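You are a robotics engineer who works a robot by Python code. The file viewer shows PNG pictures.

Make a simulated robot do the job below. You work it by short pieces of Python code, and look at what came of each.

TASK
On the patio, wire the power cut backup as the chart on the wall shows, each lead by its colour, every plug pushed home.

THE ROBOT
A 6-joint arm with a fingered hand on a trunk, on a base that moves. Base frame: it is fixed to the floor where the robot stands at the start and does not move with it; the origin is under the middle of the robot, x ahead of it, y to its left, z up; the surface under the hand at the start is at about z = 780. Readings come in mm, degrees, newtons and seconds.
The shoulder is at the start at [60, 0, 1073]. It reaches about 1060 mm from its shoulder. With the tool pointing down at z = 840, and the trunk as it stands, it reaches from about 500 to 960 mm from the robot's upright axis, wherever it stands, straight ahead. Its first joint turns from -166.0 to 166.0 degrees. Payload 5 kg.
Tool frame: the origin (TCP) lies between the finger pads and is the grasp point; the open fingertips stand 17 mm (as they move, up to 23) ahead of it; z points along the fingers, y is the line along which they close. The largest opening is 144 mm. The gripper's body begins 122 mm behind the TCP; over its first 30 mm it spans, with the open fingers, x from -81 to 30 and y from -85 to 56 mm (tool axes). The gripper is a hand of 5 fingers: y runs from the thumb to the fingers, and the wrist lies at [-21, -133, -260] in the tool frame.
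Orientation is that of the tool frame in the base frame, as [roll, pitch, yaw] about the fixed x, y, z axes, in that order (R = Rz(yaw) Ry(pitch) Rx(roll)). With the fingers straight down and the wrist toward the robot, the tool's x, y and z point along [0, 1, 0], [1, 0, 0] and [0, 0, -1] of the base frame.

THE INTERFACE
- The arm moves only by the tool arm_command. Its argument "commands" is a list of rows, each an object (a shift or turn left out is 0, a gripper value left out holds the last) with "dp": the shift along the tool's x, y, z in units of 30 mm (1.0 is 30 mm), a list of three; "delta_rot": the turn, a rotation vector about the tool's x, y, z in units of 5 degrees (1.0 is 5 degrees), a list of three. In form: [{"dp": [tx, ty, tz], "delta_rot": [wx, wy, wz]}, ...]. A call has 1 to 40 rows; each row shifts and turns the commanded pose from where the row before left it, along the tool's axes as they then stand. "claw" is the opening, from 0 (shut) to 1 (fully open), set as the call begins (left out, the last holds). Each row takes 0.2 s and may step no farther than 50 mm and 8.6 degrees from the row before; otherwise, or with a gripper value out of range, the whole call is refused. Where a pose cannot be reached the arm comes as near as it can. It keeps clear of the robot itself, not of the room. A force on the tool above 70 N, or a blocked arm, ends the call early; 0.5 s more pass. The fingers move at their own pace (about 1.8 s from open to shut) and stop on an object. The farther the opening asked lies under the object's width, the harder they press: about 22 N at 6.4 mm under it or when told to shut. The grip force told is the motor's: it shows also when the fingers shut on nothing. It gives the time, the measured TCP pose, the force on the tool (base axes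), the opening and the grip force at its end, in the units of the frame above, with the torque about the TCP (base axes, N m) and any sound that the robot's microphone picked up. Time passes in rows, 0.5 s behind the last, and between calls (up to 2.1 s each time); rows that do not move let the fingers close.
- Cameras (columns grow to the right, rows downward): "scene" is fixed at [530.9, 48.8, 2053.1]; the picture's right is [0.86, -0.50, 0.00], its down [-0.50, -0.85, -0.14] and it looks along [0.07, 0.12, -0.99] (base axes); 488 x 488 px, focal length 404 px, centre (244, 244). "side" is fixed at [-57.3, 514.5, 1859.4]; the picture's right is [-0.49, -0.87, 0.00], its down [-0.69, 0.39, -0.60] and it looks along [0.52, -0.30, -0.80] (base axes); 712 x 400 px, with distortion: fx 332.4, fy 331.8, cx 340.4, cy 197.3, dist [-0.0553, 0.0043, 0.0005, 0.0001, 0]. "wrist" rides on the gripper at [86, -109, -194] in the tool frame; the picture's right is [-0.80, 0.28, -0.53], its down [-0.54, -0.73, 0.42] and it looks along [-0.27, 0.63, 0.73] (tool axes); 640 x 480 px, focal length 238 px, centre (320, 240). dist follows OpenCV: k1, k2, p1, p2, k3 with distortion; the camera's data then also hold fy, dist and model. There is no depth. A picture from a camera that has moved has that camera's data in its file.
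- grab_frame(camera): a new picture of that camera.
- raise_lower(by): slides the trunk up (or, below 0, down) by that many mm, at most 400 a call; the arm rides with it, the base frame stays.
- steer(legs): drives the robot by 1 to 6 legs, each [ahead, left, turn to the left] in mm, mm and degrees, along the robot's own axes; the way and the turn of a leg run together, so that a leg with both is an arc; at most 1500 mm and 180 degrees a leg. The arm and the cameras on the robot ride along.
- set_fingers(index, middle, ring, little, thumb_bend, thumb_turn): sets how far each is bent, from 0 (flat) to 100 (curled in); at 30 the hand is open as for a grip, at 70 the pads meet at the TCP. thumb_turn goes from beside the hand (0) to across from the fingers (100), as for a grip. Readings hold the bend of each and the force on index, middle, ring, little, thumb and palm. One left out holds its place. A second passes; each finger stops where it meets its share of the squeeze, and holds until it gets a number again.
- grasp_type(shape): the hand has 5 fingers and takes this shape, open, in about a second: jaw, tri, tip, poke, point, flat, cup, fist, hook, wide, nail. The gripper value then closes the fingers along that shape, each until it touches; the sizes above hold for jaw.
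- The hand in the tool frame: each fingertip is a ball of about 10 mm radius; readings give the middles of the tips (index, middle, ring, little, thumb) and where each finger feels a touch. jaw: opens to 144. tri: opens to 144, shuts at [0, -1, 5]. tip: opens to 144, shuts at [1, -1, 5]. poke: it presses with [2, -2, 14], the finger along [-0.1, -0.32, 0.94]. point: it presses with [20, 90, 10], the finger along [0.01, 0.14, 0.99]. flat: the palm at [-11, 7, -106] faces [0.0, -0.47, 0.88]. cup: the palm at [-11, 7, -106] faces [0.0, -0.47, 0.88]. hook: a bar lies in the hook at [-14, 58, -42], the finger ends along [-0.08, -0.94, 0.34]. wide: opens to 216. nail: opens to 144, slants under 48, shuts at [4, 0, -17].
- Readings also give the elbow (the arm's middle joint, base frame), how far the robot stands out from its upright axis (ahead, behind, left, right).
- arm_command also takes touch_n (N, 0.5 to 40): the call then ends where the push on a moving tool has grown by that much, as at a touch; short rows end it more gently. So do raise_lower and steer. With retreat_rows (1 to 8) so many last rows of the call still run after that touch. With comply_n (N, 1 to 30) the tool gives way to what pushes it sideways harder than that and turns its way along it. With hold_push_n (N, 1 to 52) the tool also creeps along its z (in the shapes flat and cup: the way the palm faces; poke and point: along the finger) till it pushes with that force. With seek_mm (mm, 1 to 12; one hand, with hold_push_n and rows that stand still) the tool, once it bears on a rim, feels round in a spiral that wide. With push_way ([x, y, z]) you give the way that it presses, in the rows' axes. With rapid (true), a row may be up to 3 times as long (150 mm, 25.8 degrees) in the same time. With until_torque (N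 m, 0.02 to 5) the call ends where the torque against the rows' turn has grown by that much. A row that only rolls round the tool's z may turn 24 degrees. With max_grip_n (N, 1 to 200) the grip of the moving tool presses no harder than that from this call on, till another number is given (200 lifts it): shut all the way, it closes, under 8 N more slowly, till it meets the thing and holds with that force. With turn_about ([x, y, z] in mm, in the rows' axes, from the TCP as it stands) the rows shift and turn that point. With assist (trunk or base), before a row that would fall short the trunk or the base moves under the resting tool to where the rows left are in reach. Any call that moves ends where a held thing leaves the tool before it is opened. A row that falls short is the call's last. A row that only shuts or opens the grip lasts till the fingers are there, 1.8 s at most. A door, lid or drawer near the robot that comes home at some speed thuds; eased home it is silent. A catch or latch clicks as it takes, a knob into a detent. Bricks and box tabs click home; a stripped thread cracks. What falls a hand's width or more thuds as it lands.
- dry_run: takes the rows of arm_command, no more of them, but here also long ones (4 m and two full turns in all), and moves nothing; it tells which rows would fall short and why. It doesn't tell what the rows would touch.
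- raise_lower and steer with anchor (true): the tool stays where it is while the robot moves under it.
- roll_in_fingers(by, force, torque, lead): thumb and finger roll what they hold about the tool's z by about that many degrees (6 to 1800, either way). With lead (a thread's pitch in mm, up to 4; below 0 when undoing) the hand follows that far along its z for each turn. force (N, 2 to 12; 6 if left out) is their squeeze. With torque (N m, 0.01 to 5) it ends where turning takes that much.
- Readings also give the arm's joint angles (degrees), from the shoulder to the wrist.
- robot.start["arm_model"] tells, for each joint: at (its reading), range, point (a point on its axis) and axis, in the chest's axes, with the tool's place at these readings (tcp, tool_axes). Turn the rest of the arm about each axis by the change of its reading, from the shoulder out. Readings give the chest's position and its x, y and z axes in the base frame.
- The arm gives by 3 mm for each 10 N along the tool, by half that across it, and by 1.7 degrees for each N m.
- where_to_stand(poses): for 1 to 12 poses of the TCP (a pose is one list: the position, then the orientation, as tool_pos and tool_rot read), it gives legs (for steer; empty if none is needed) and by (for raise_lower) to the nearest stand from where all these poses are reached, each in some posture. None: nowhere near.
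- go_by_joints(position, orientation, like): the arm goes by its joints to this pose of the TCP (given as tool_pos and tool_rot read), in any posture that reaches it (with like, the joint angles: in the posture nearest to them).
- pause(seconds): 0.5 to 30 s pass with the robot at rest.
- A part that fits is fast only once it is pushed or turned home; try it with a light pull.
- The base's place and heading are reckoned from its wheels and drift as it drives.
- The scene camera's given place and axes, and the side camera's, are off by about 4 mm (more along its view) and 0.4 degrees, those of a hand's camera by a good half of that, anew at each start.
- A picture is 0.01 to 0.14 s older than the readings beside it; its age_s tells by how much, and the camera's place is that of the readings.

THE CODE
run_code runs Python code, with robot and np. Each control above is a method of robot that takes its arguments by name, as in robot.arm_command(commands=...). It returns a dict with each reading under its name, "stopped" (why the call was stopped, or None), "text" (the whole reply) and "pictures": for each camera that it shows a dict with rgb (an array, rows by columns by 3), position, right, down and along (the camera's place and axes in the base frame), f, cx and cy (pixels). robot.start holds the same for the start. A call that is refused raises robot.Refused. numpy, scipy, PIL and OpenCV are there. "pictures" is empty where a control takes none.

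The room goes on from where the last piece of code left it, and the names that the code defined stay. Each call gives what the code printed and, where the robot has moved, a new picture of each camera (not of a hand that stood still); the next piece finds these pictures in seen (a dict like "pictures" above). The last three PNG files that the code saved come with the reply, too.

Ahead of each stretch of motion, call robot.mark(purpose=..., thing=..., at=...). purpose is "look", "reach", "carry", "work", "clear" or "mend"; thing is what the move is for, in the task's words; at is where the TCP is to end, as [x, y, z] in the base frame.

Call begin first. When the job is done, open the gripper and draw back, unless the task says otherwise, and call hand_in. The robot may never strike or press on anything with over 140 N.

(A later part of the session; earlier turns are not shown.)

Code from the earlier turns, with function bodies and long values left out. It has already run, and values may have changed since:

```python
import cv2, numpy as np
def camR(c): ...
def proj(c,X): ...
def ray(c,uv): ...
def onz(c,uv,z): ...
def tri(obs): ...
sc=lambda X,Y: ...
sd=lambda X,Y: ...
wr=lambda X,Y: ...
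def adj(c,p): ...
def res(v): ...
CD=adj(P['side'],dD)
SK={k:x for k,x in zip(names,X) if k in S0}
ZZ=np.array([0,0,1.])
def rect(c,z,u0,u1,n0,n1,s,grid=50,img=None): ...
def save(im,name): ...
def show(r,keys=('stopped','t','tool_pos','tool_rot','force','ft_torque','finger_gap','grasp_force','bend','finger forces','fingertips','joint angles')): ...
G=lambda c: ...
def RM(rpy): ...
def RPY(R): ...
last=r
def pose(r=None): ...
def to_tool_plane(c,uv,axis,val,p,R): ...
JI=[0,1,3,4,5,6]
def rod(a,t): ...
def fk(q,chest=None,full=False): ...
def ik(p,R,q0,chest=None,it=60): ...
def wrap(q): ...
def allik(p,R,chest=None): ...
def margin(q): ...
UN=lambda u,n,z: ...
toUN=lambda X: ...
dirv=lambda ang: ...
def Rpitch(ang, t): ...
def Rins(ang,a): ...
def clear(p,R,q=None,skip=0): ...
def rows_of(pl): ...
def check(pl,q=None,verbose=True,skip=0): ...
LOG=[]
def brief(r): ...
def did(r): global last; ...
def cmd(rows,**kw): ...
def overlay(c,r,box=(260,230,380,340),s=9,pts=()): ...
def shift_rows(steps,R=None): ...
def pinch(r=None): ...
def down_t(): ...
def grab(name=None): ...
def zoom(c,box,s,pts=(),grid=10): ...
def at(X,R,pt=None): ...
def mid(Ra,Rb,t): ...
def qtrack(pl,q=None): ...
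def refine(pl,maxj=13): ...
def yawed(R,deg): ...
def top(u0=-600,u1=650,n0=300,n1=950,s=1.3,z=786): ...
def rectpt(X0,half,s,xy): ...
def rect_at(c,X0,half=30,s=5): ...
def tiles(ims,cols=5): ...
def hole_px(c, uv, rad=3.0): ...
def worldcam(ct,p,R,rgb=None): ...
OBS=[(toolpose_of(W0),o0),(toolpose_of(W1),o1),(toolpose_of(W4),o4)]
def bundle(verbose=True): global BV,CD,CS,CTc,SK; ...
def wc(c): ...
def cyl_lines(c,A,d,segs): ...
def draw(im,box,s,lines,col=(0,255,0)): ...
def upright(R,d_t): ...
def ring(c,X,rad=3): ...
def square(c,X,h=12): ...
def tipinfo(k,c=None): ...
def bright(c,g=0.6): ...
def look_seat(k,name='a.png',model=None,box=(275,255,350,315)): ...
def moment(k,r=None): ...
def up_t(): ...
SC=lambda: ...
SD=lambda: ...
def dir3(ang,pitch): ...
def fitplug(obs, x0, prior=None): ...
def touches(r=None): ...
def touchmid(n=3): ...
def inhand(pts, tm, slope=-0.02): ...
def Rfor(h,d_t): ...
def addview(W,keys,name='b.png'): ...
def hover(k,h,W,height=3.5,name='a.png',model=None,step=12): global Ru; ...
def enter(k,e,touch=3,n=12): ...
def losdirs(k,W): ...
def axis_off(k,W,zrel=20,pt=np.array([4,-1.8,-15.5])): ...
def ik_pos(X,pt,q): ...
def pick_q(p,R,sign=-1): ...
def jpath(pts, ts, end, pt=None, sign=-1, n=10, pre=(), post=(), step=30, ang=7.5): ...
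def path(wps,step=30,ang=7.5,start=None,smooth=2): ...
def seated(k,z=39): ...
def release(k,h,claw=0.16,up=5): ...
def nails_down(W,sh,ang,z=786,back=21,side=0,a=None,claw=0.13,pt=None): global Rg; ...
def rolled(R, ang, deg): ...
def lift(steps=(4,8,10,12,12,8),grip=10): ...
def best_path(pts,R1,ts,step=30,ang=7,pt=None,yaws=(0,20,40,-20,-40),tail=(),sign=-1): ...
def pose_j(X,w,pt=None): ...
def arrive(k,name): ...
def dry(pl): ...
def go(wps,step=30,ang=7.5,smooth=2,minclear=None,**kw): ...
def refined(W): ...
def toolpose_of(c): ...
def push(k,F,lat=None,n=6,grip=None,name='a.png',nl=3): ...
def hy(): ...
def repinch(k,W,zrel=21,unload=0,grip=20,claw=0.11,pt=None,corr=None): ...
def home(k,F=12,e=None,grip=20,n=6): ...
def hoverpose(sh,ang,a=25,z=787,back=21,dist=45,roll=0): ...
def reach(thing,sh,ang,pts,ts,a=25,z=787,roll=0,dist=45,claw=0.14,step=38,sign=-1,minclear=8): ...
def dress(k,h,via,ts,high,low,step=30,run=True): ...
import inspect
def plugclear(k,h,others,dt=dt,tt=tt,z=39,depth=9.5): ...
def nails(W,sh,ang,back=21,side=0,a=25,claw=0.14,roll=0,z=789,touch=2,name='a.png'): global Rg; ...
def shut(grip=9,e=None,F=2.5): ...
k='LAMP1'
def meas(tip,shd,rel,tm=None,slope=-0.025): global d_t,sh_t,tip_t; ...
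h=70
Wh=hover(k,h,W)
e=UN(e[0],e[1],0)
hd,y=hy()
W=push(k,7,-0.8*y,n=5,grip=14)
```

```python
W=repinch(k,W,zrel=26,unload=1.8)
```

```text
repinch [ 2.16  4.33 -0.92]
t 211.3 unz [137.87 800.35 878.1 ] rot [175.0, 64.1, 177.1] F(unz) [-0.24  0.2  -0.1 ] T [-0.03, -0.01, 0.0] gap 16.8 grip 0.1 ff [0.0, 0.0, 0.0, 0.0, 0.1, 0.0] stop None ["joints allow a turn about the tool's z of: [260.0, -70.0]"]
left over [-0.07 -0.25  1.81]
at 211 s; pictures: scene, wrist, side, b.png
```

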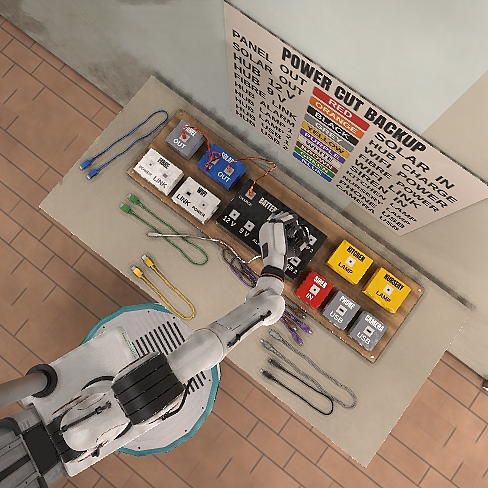

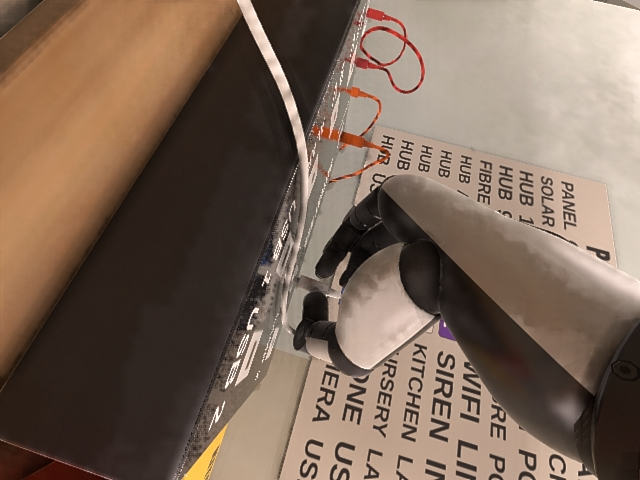

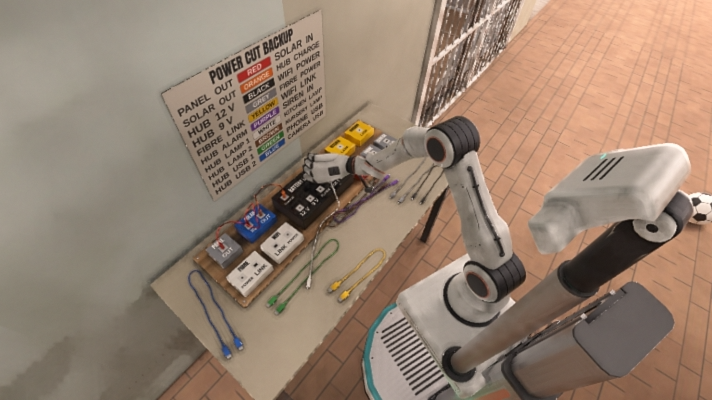

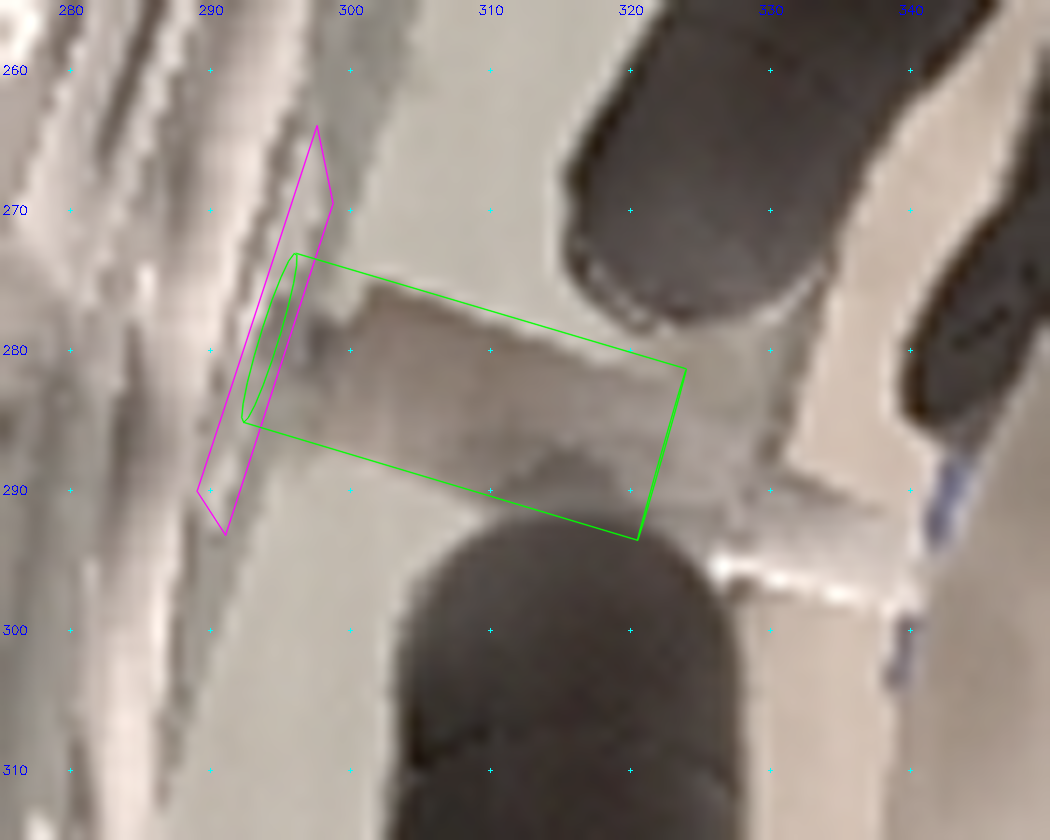

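```python
W=home(k,20,e=1.5*ZZ,grip=26,n=7)
```

```text
t 213.3 unz [137.83 798.64 879.9 ] rot [175.0, 64.1, 177.1] F(unz) [-0.56 -0.32  0.2 ] T [0.01, 0.04, -0.06] gap 4.4 grip 22.0 ff [17.6, 0.0, 0.1, 0.0, 16.8, 0.0] stop None ['mean force: [-0.45, 0.11, 0.08]', 'touch: [[3.8, 5.4, -13.9], -, -, -, [2.2, -5.7, -15.6]]', "joints allow a turn about the tool's z of: [260.0, -70.0]"]
t 214.9 unz [138.3  798.46 874.3 ] rot [174.2, 64.3, 176.7] F(unz) [-2.73 -0.64 18.3 ] T [0.04, 0.27, -0.04] gap 4.5 grip 21.9 ff [24.1, 0.0, 0.1, 0.1, 18.0, 0.0] stop None ['mean force: [-1.49, 2.68, 17.07]', 'touch: [[1.9, 4.6, -11.9], -, -, -, [1.6, -5.4, -14.0]]', "joints allow a turn about the tool's z of: [260.0, -70.0]"]
tip [  2.21   2.57 -12.82] F along h,y [-1.52  2.35] mean [-1.4   2.73]
at 215 s; pictures: scene, wrist, side, b.png
```

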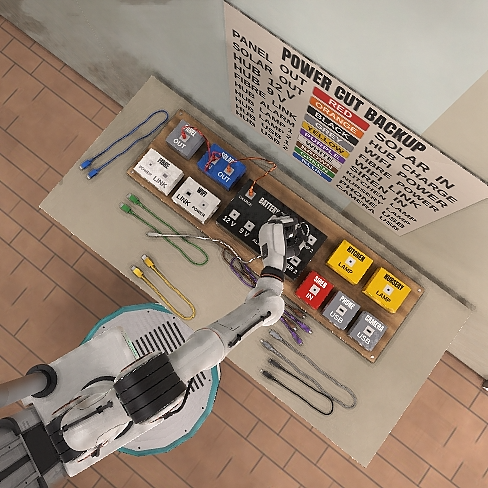

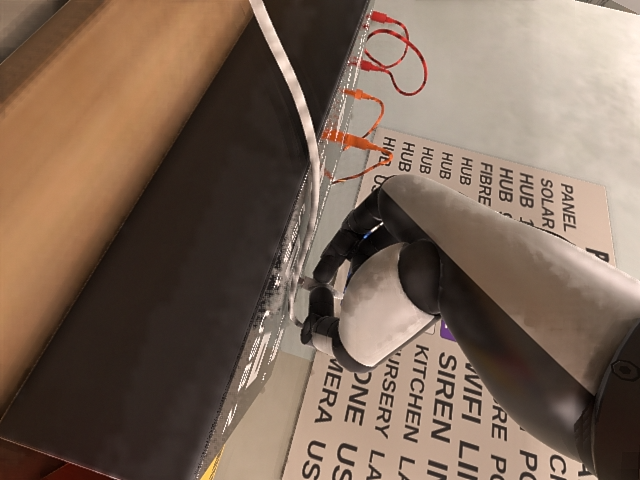

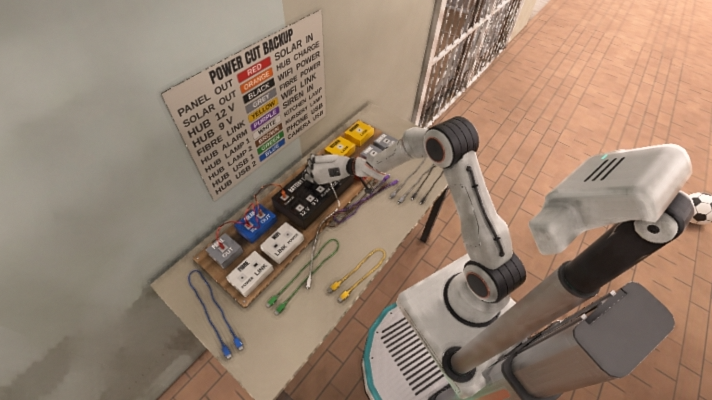

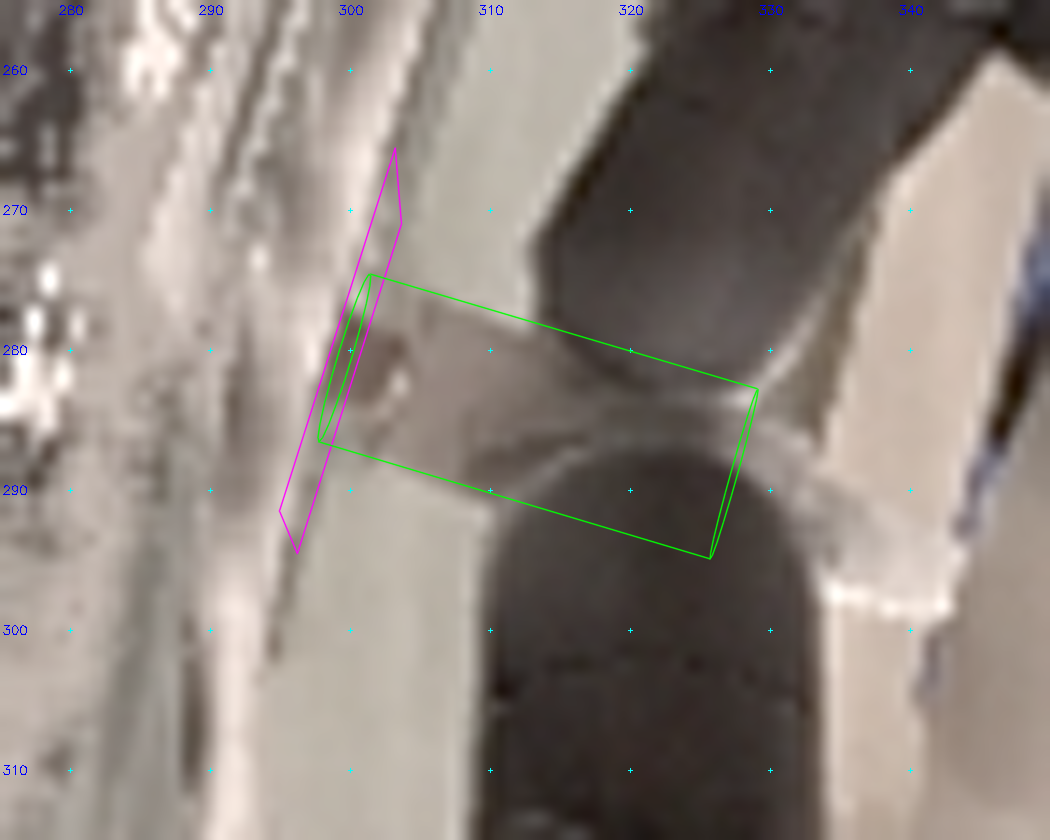

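```python
hd,y=hy(); W=push(k,23,0.7*y-0.5*hd,n=5,nl=2)
```

```text
t 216.2 unz [140.03 798.2  871.6 ] rot [174.7, 64.5, 177.0] F(unz) [-2.56 -0.49 19.4 ] T [-0.03, 0.2, -0.03] gap 4.5 grip 21.5 ff [25.0, 0.0, 0.0, 0.0, 20.0, 0.0] stop None ['mean force: [-2.02, 2.29, 20.48]', 'touch: [[1.7, 5.1, -11.3], -, -, -, [0.9, -6.3, -13.2]]', "joints allow a turn about the tool's z of: [260.0, -60.0]"]
tip [  3.11   2.88 -15.09] F along h,y [-1.33  2.24] mean [-1.95  2.35]
at 216 s; pictures: scene, wrist, side, a.png
```

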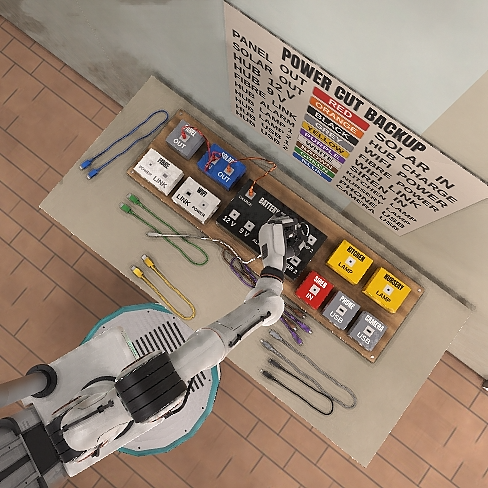

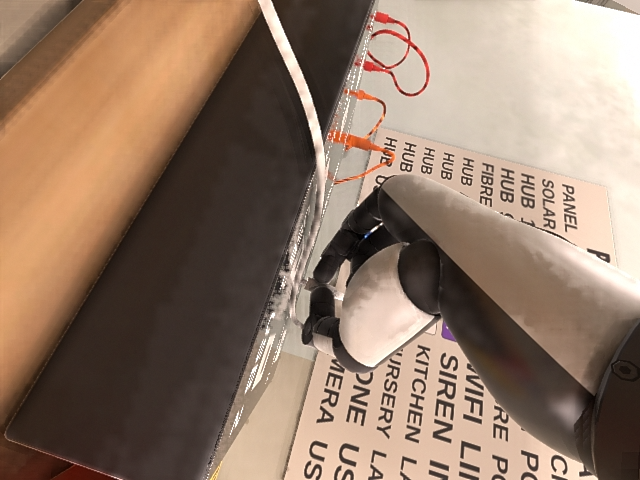

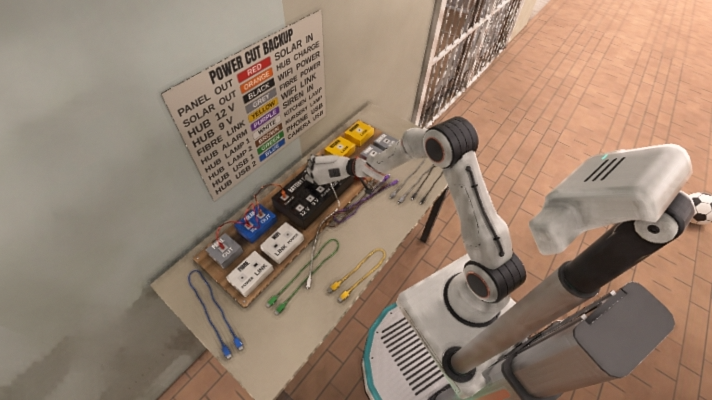

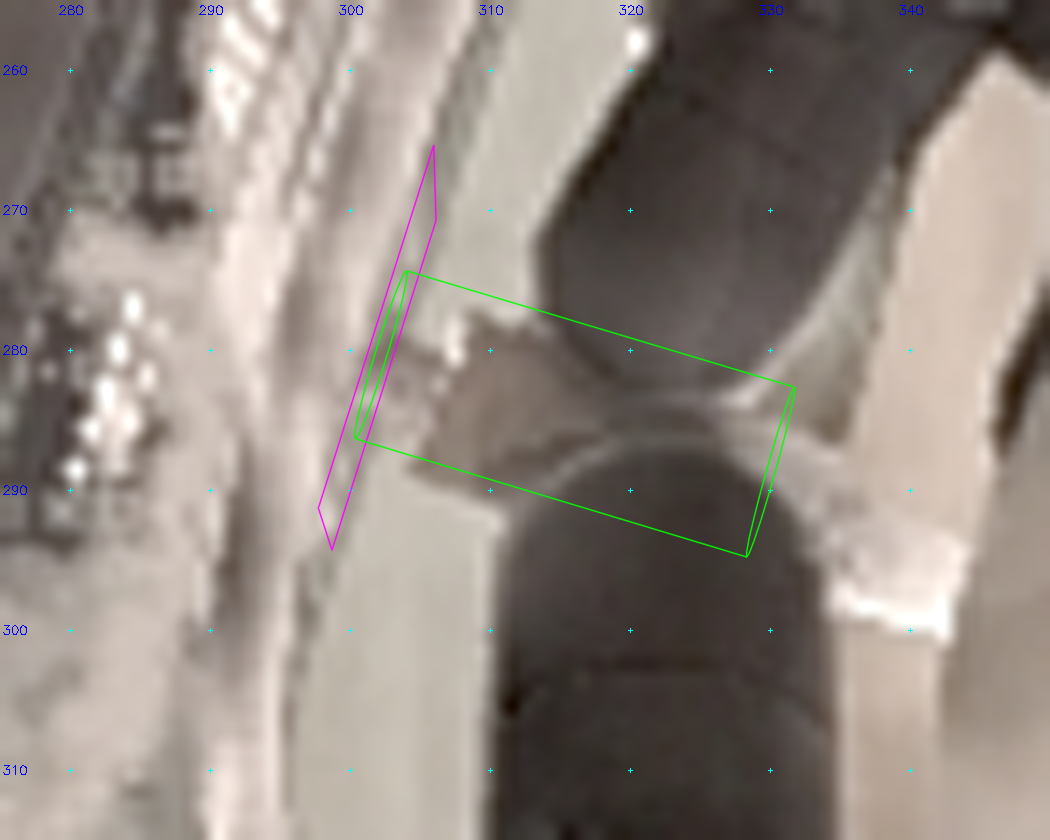

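```python
W=push(k,10,UN(-2.6,-0.8,0),n=4,nl=3)
```

```text
t 217.2 unz [137.39 797.53 871.  ] rot [174.7, 64.3, 176.9] F(unz) [-0.85 -0.52 10.6 ] T [-0.02, 0.11, 0.02] gap 4.4 grip 21.9 ff [21.7, 0.1, 0.0, 0.0, 20.3, 0.0] stop None ['touch: [[1.9, 4.9, -11.0], -, -, -, [0.8, -5.7, -12.3]]', "joints allow a turn about the tool's z of: [260.0, -60.0]"]
tip [  1.34   1.99 -15.39] F along h,y [-0.78  0.62] mean [-0.78  0.62]
at 217 s; pictures: scene, wrist, side, a.png
```

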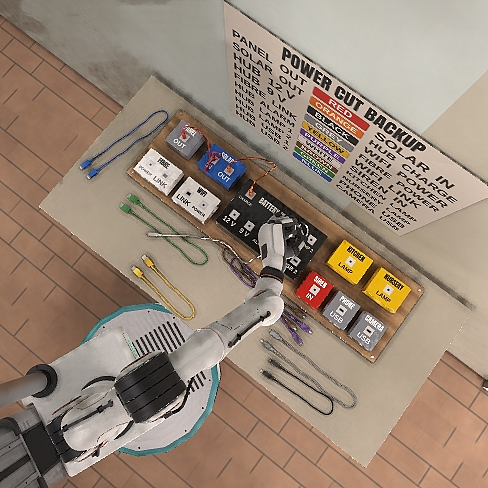

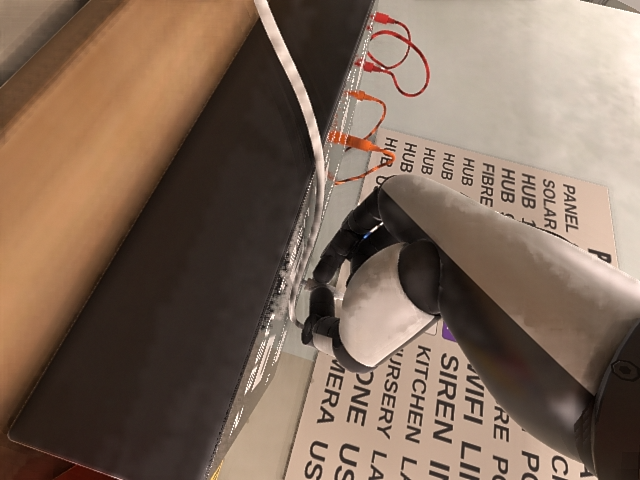

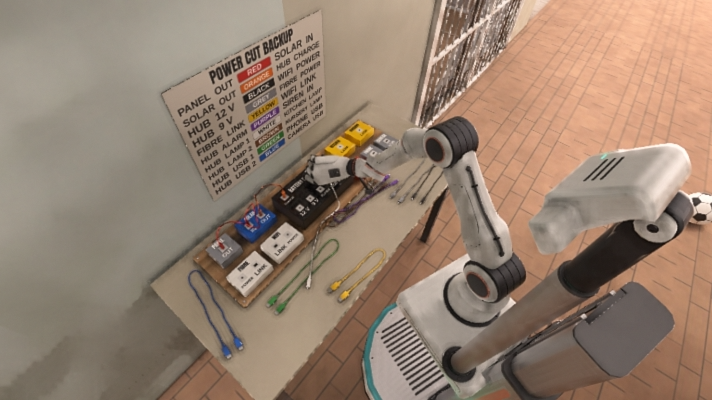

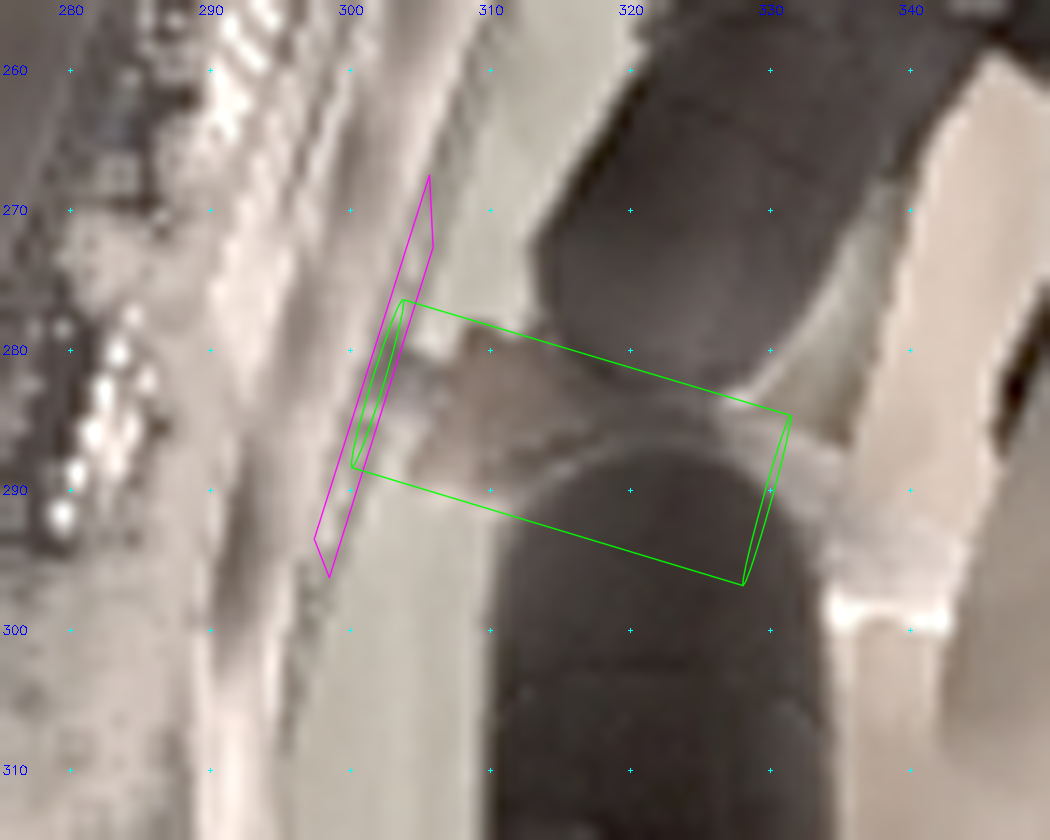

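```python
print(toUN(SK[k]))
def lean(k,r=None):
    r=r or last; t=touches(r); m=(np.array(t[0])+t[4])/2; p,R=pose(r); return toUN(p+R@m-SK[k])
for l in LOG[-8:]:
    t=touches(l)
    if t and t[0] and t[4]: print(l['t'],lean(k,l),moment(k,l),toUN(np.array(l['force'])))
p,R=toolpose_of(W); print(toUN(p+R@touchmid(2)-SK[k]))
```

```text
[134.63 784.23 856.93]
206.0 [-1.21  2.75 34.43] [-13.46   7.38  10.59] [ 0.04  0.63 -0.3 ]
207.9 [-0.28  0.82 27.46] [-39.83  21.52  12.6 ] [ 0.63 -0.04 -0.8 ]
209.3 [-0.13  1.11 27.09] [-41.57  -9.69   9.98] [0.15 0.91 4.5 ]
213.3 [-1.52  0.61 26.69] [-22.68   9.53 -53.  ] [-0.56 -0.32  0.2 ]
214.9 [ 0.01  2.33 21.36] [36.57 16.81 -3.52] [-2.73 -0.64 18.3 ]
216.2 [ 2.16  2.78 18.73] [  82.26 -101.5     3.15] [-2.56 -0.49 19.4 ]
217.2 [-0.51  2.69 17.87] [ 39.73 -20.99  29.9 ] [-0.85 -0.52 10.6 ]
[-0.14  2.08 17.57]
at 217 s; pictures: none, as the robot has not moved
```

```python
W=push(k,15,UN(-0.2,-2.6,0),n=6,nl=3); print(lean(k))
```

```text
t 218.6 unz [137.12 794.95 866.7 ] rot [174.7, 64.4, 176.9] F(unz) [ 1.34  0.11 12.1 ] T [0.01, 0.08, -0.01] gap 3.9 grip 22.2 ff [18.5, 0.0, 0.1, 0.0, 19.6, 0.1] stop None ['mean force: [0.83, -0.52, 9.2]', 'touch: [[1.7, 4.7, -11.6], -, -, -, [0.8, -5.8, -11.3]]', "joints allow a turn about the tool's z of: [260.0, -60.0]", 'heard: snap']
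tip [  0.68  -0.14 -19.59] F along h,y [ 0.56 -1.22] mean [ 0.81 -0.54] SNAP
[-0.56  0.26 13.55]
at 219 s; pictures: scene, wrist, side, a.png
```

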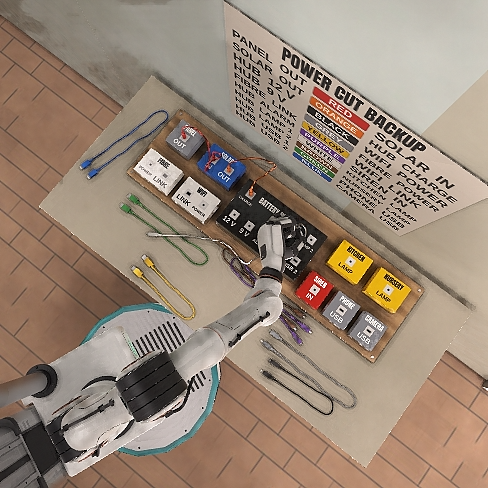

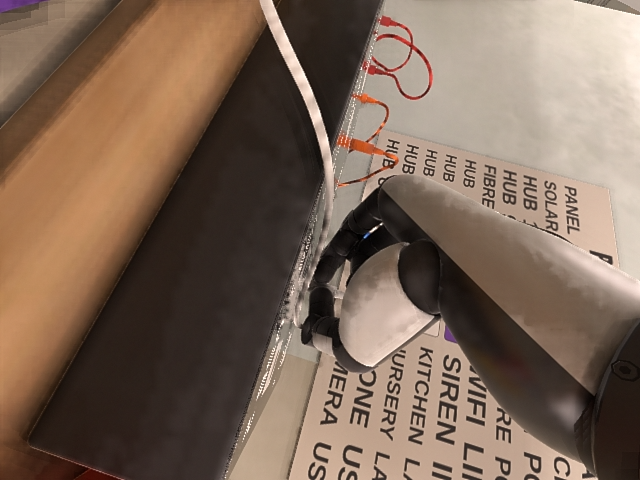

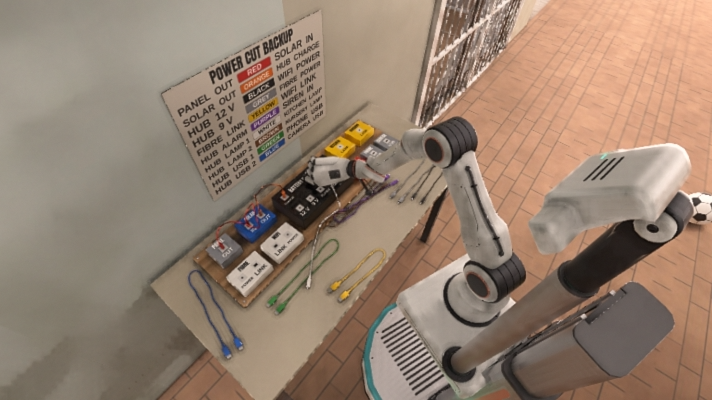

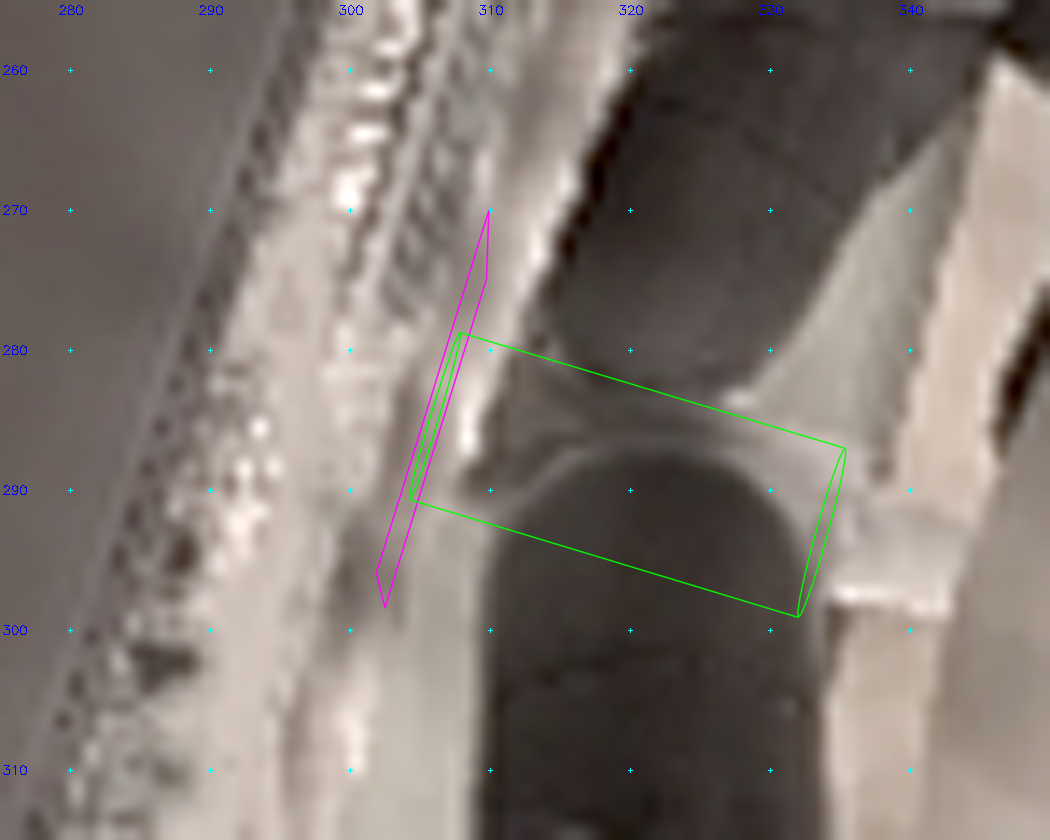

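```python
W=release(k,h,up=8); save(top(),'b.png'); save(rect(CD,786,-320,-100,420,600,5,img=G('side')['rgb']),'c.png')
```

```text
t 220.9 unz [125.11 760.66 886.  ] rot [175.9, 64.2, 177.9] F(unz) [ 0.52  0.22 -0.5 ] T [-0.01, -0.01, -0.01] gap 24.1 grip 0.2 ff [0.1, 0.1, 0.1, 0.1, 0.1, 0.0] stop None ["joints allow a turn about the tool's z of: [260.0, -60.0]"]
at 221 s; pictures: scene, wrist, side, a.png, b.png, c.png
```

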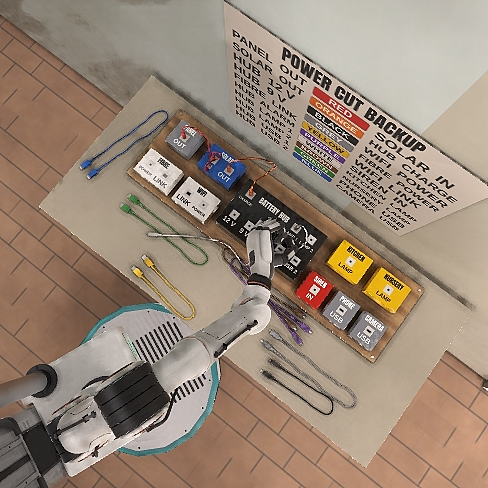

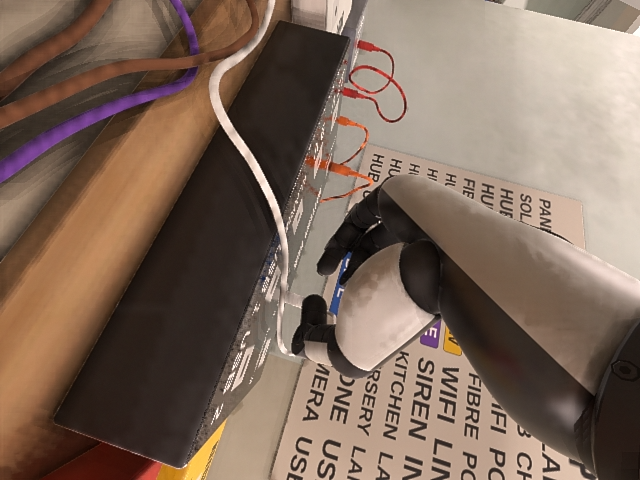

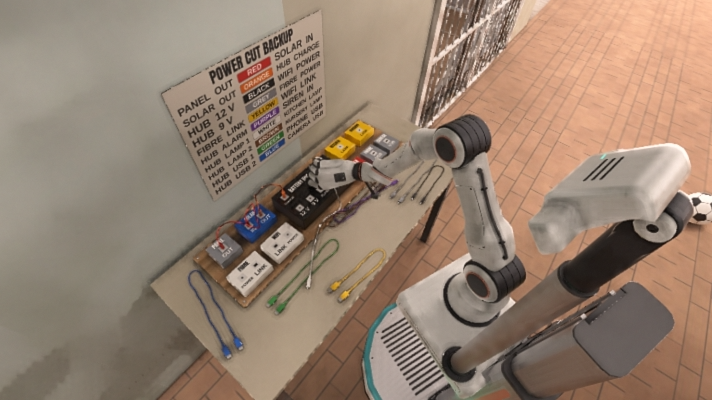

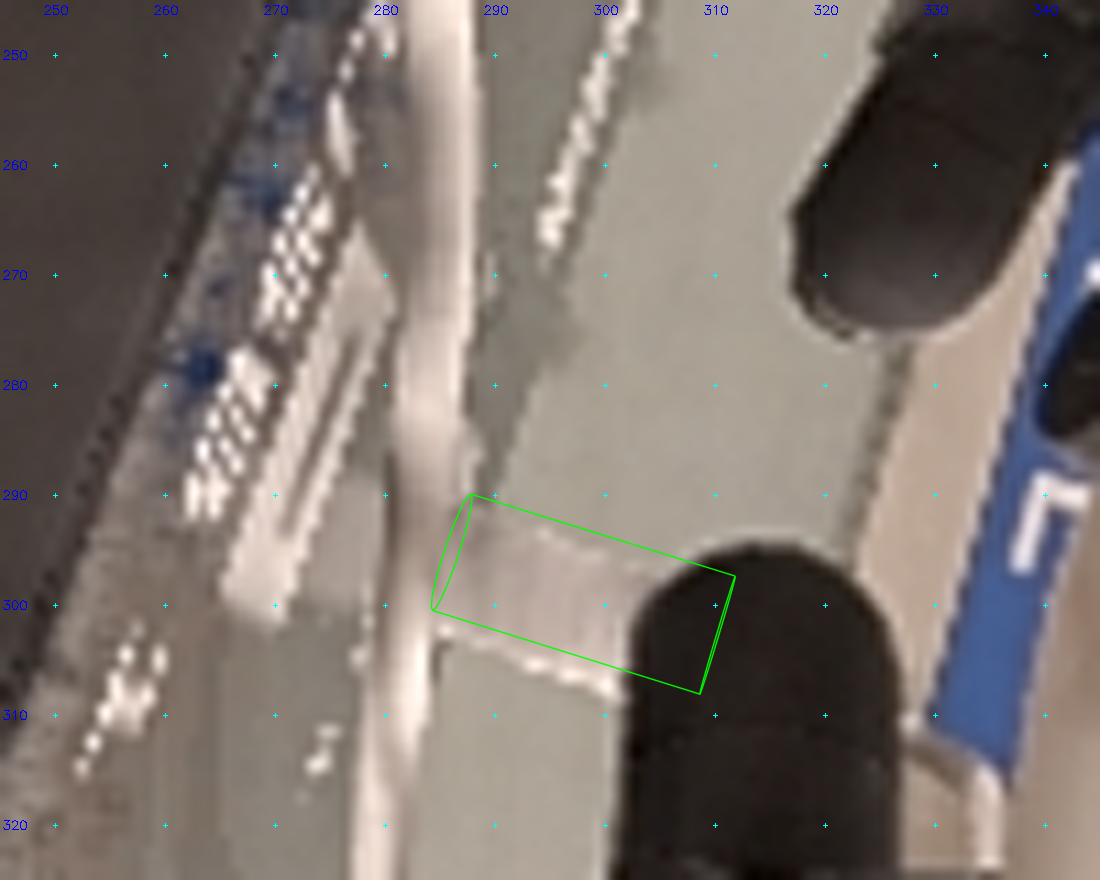

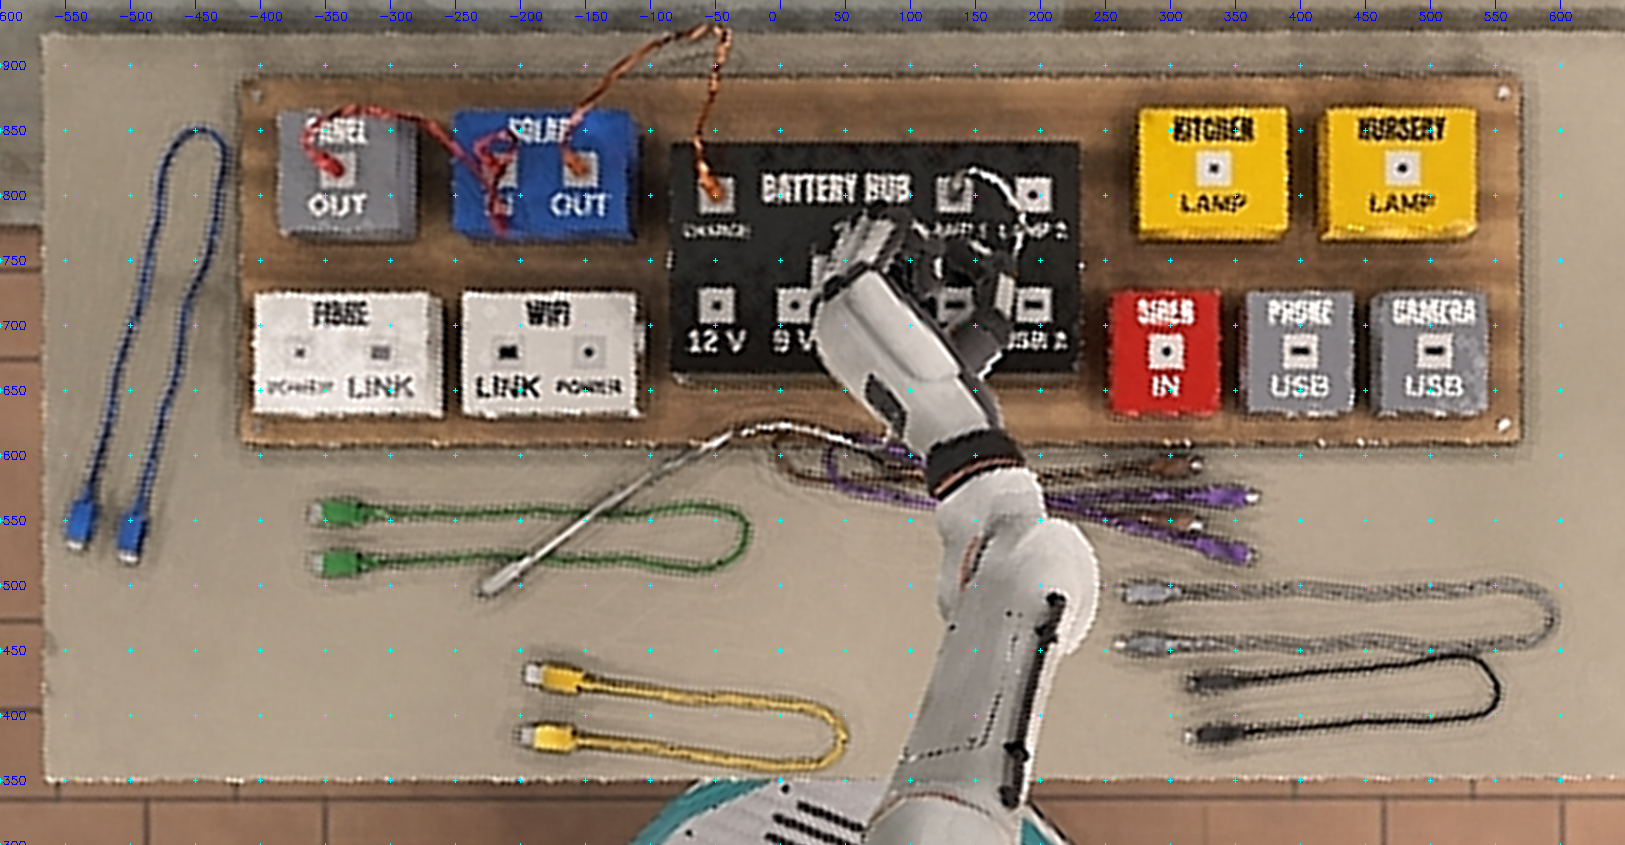

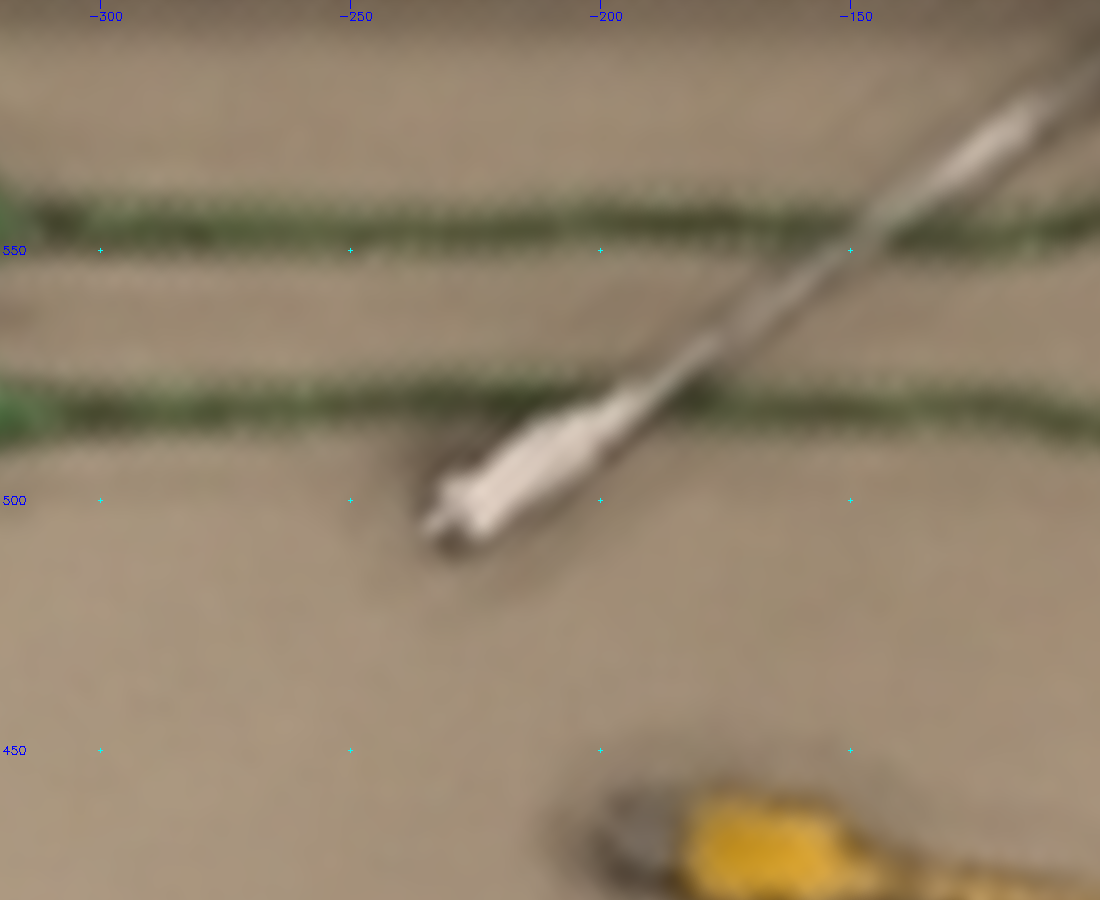

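```python
sh=(-225,497.5); ang=216
for a_,ro in ((25,8),(20,8),(15,8)):
    for d_ in (0,45):
        q=pick_q(*hoverpose(sh,ang,a_,787 if d_ else 778,dist=d_,roll=ro)); print(a_,ro,d_,None if q is None else q[JI].round())
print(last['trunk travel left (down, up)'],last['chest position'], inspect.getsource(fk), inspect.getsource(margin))
```

```text
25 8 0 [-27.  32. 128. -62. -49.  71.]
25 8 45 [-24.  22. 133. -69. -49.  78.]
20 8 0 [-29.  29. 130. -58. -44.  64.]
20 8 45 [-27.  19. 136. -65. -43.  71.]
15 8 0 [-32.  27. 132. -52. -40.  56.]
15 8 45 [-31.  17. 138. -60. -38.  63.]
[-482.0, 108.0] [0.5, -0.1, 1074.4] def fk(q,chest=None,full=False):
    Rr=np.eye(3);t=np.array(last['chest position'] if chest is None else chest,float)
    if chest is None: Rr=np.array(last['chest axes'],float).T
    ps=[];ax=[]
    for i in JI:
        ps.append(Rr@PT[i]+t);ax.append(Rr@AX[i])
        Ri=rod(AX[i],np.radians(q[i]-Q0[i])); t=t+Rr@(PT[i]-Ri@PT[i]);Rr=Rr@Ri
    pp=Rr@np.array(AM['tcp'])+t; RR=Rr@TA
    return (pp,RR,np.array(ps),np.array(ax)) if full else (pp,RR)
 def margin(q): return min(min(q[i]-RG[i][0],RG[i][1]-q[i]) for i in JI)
at 221 s; pictures: none, as the robot has not moved
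```

```python
W=reach('white lead second plug',sh,ang,[UN(95,690,935),UN(-120,560,915)],[0.12,0.7],roll=8)
```

```text
rows 16 ik True margin 11 jump 9 |j6|min 49 clear (21.6, 1) end [-24.  22. 133. -69. -49.  78.]
t 224.6 unz [-199.52  487.42  824.8 ] rot [170.7, -25.0, 151.6] F(unz) [0.67 0.6  0.8 ] T [-0.01, 0.0, 0.0] gap 19.1 grip 0.0 ff [0.1, 0.0, 0.1, 0.1, 0.0, 0.0] stop None ["joints allow a turn about the tool's z of: [40.0, -220.0]"]
at 225 s; pictures: scene, wrist, side, a.png
```

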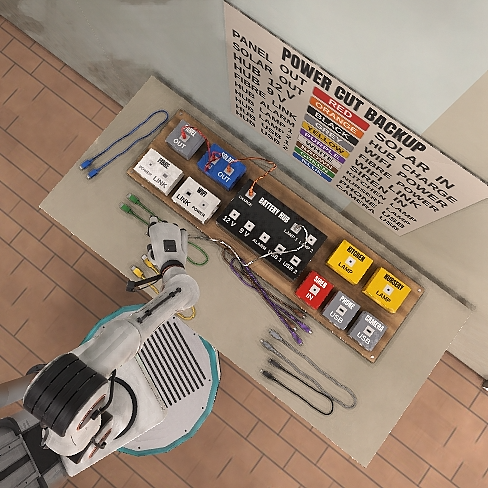

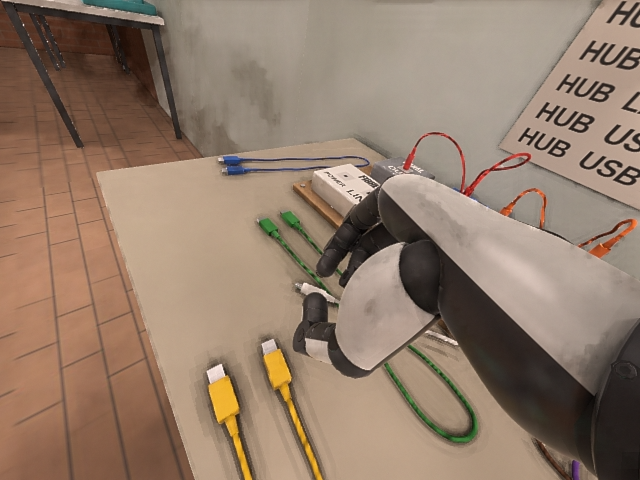

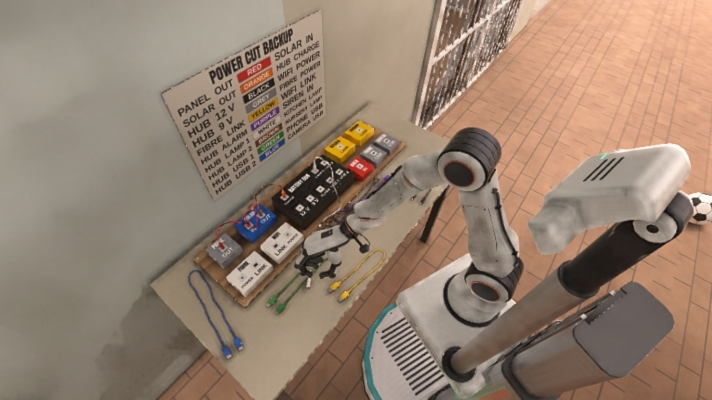

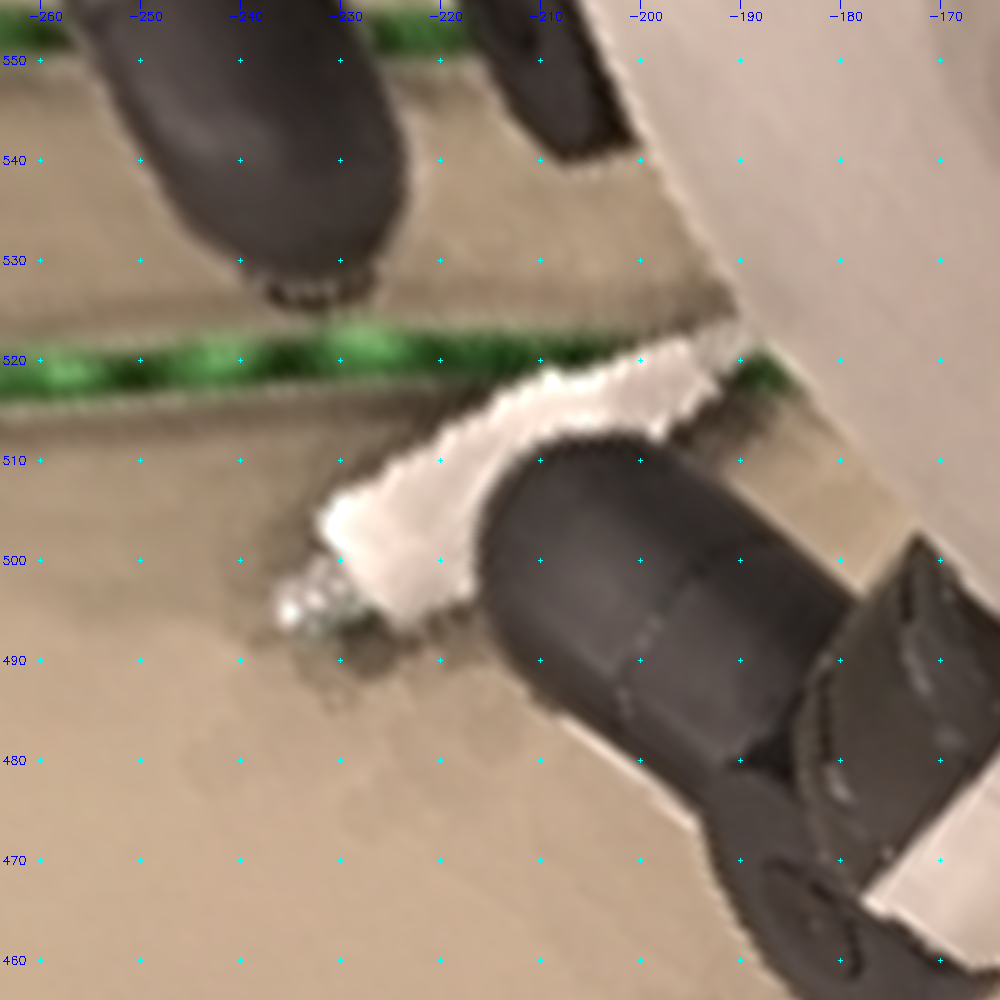

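```python
Wy=W; save(rect(wc(W),787,-215,-125,360,450,10,grid=10),'c.png')
sh=(-228,499.3); ang=212
W=nails(W,sh,ang,back=17.5,side=-1.0,roll=8,claw=0.13,z=790)
```

```text
rows 7 ik True margin 13 jump 2 |j6|min 47 clear (6.3, 1) end [-28.  30. 131. -56. -47.  69.]
t 226.3 unz [-216.29  509.14  779.6 ] rot [171.5, -24.7, 147.3] F(unz) [-0.2  0.3  1. ] T [0.02, 0.0, 0.01] gap 19.1 grip 0.0 ff [0.0, 0.0, 0.0, 0.0, 0.0, 0.1] stop None ["joints allow a turn about the tool's z of: [40.0, -220.0]"]
t 227.9 unz [-215.73  509.46  777.6 ] rot [171.5, -24.7, 147.3] F(unz) [ 0.56  0.32 -0.3 ] T [0.01, 0.02, -0.03] gap 19.1 grip 0.1 ff [0.0, 0.1, 0.0, 0.0, 0.1, 0.1] stop stopped in row 5: the force on the tool changed by as much as was asked; the commanded pose now lies on the row's line, as far along as the tool got ["joints allow a turn about the tool's z of: [50.0, -220.0]", "stopped in row 5: the force on the tool changed by as much as was asked; the commanded pose now lies on the row's line, as far along as the tool got"]
pin [-211.64  508.98  785.42]
at 228 s; pictures: scene, wrist, side, c.png, a.png
```

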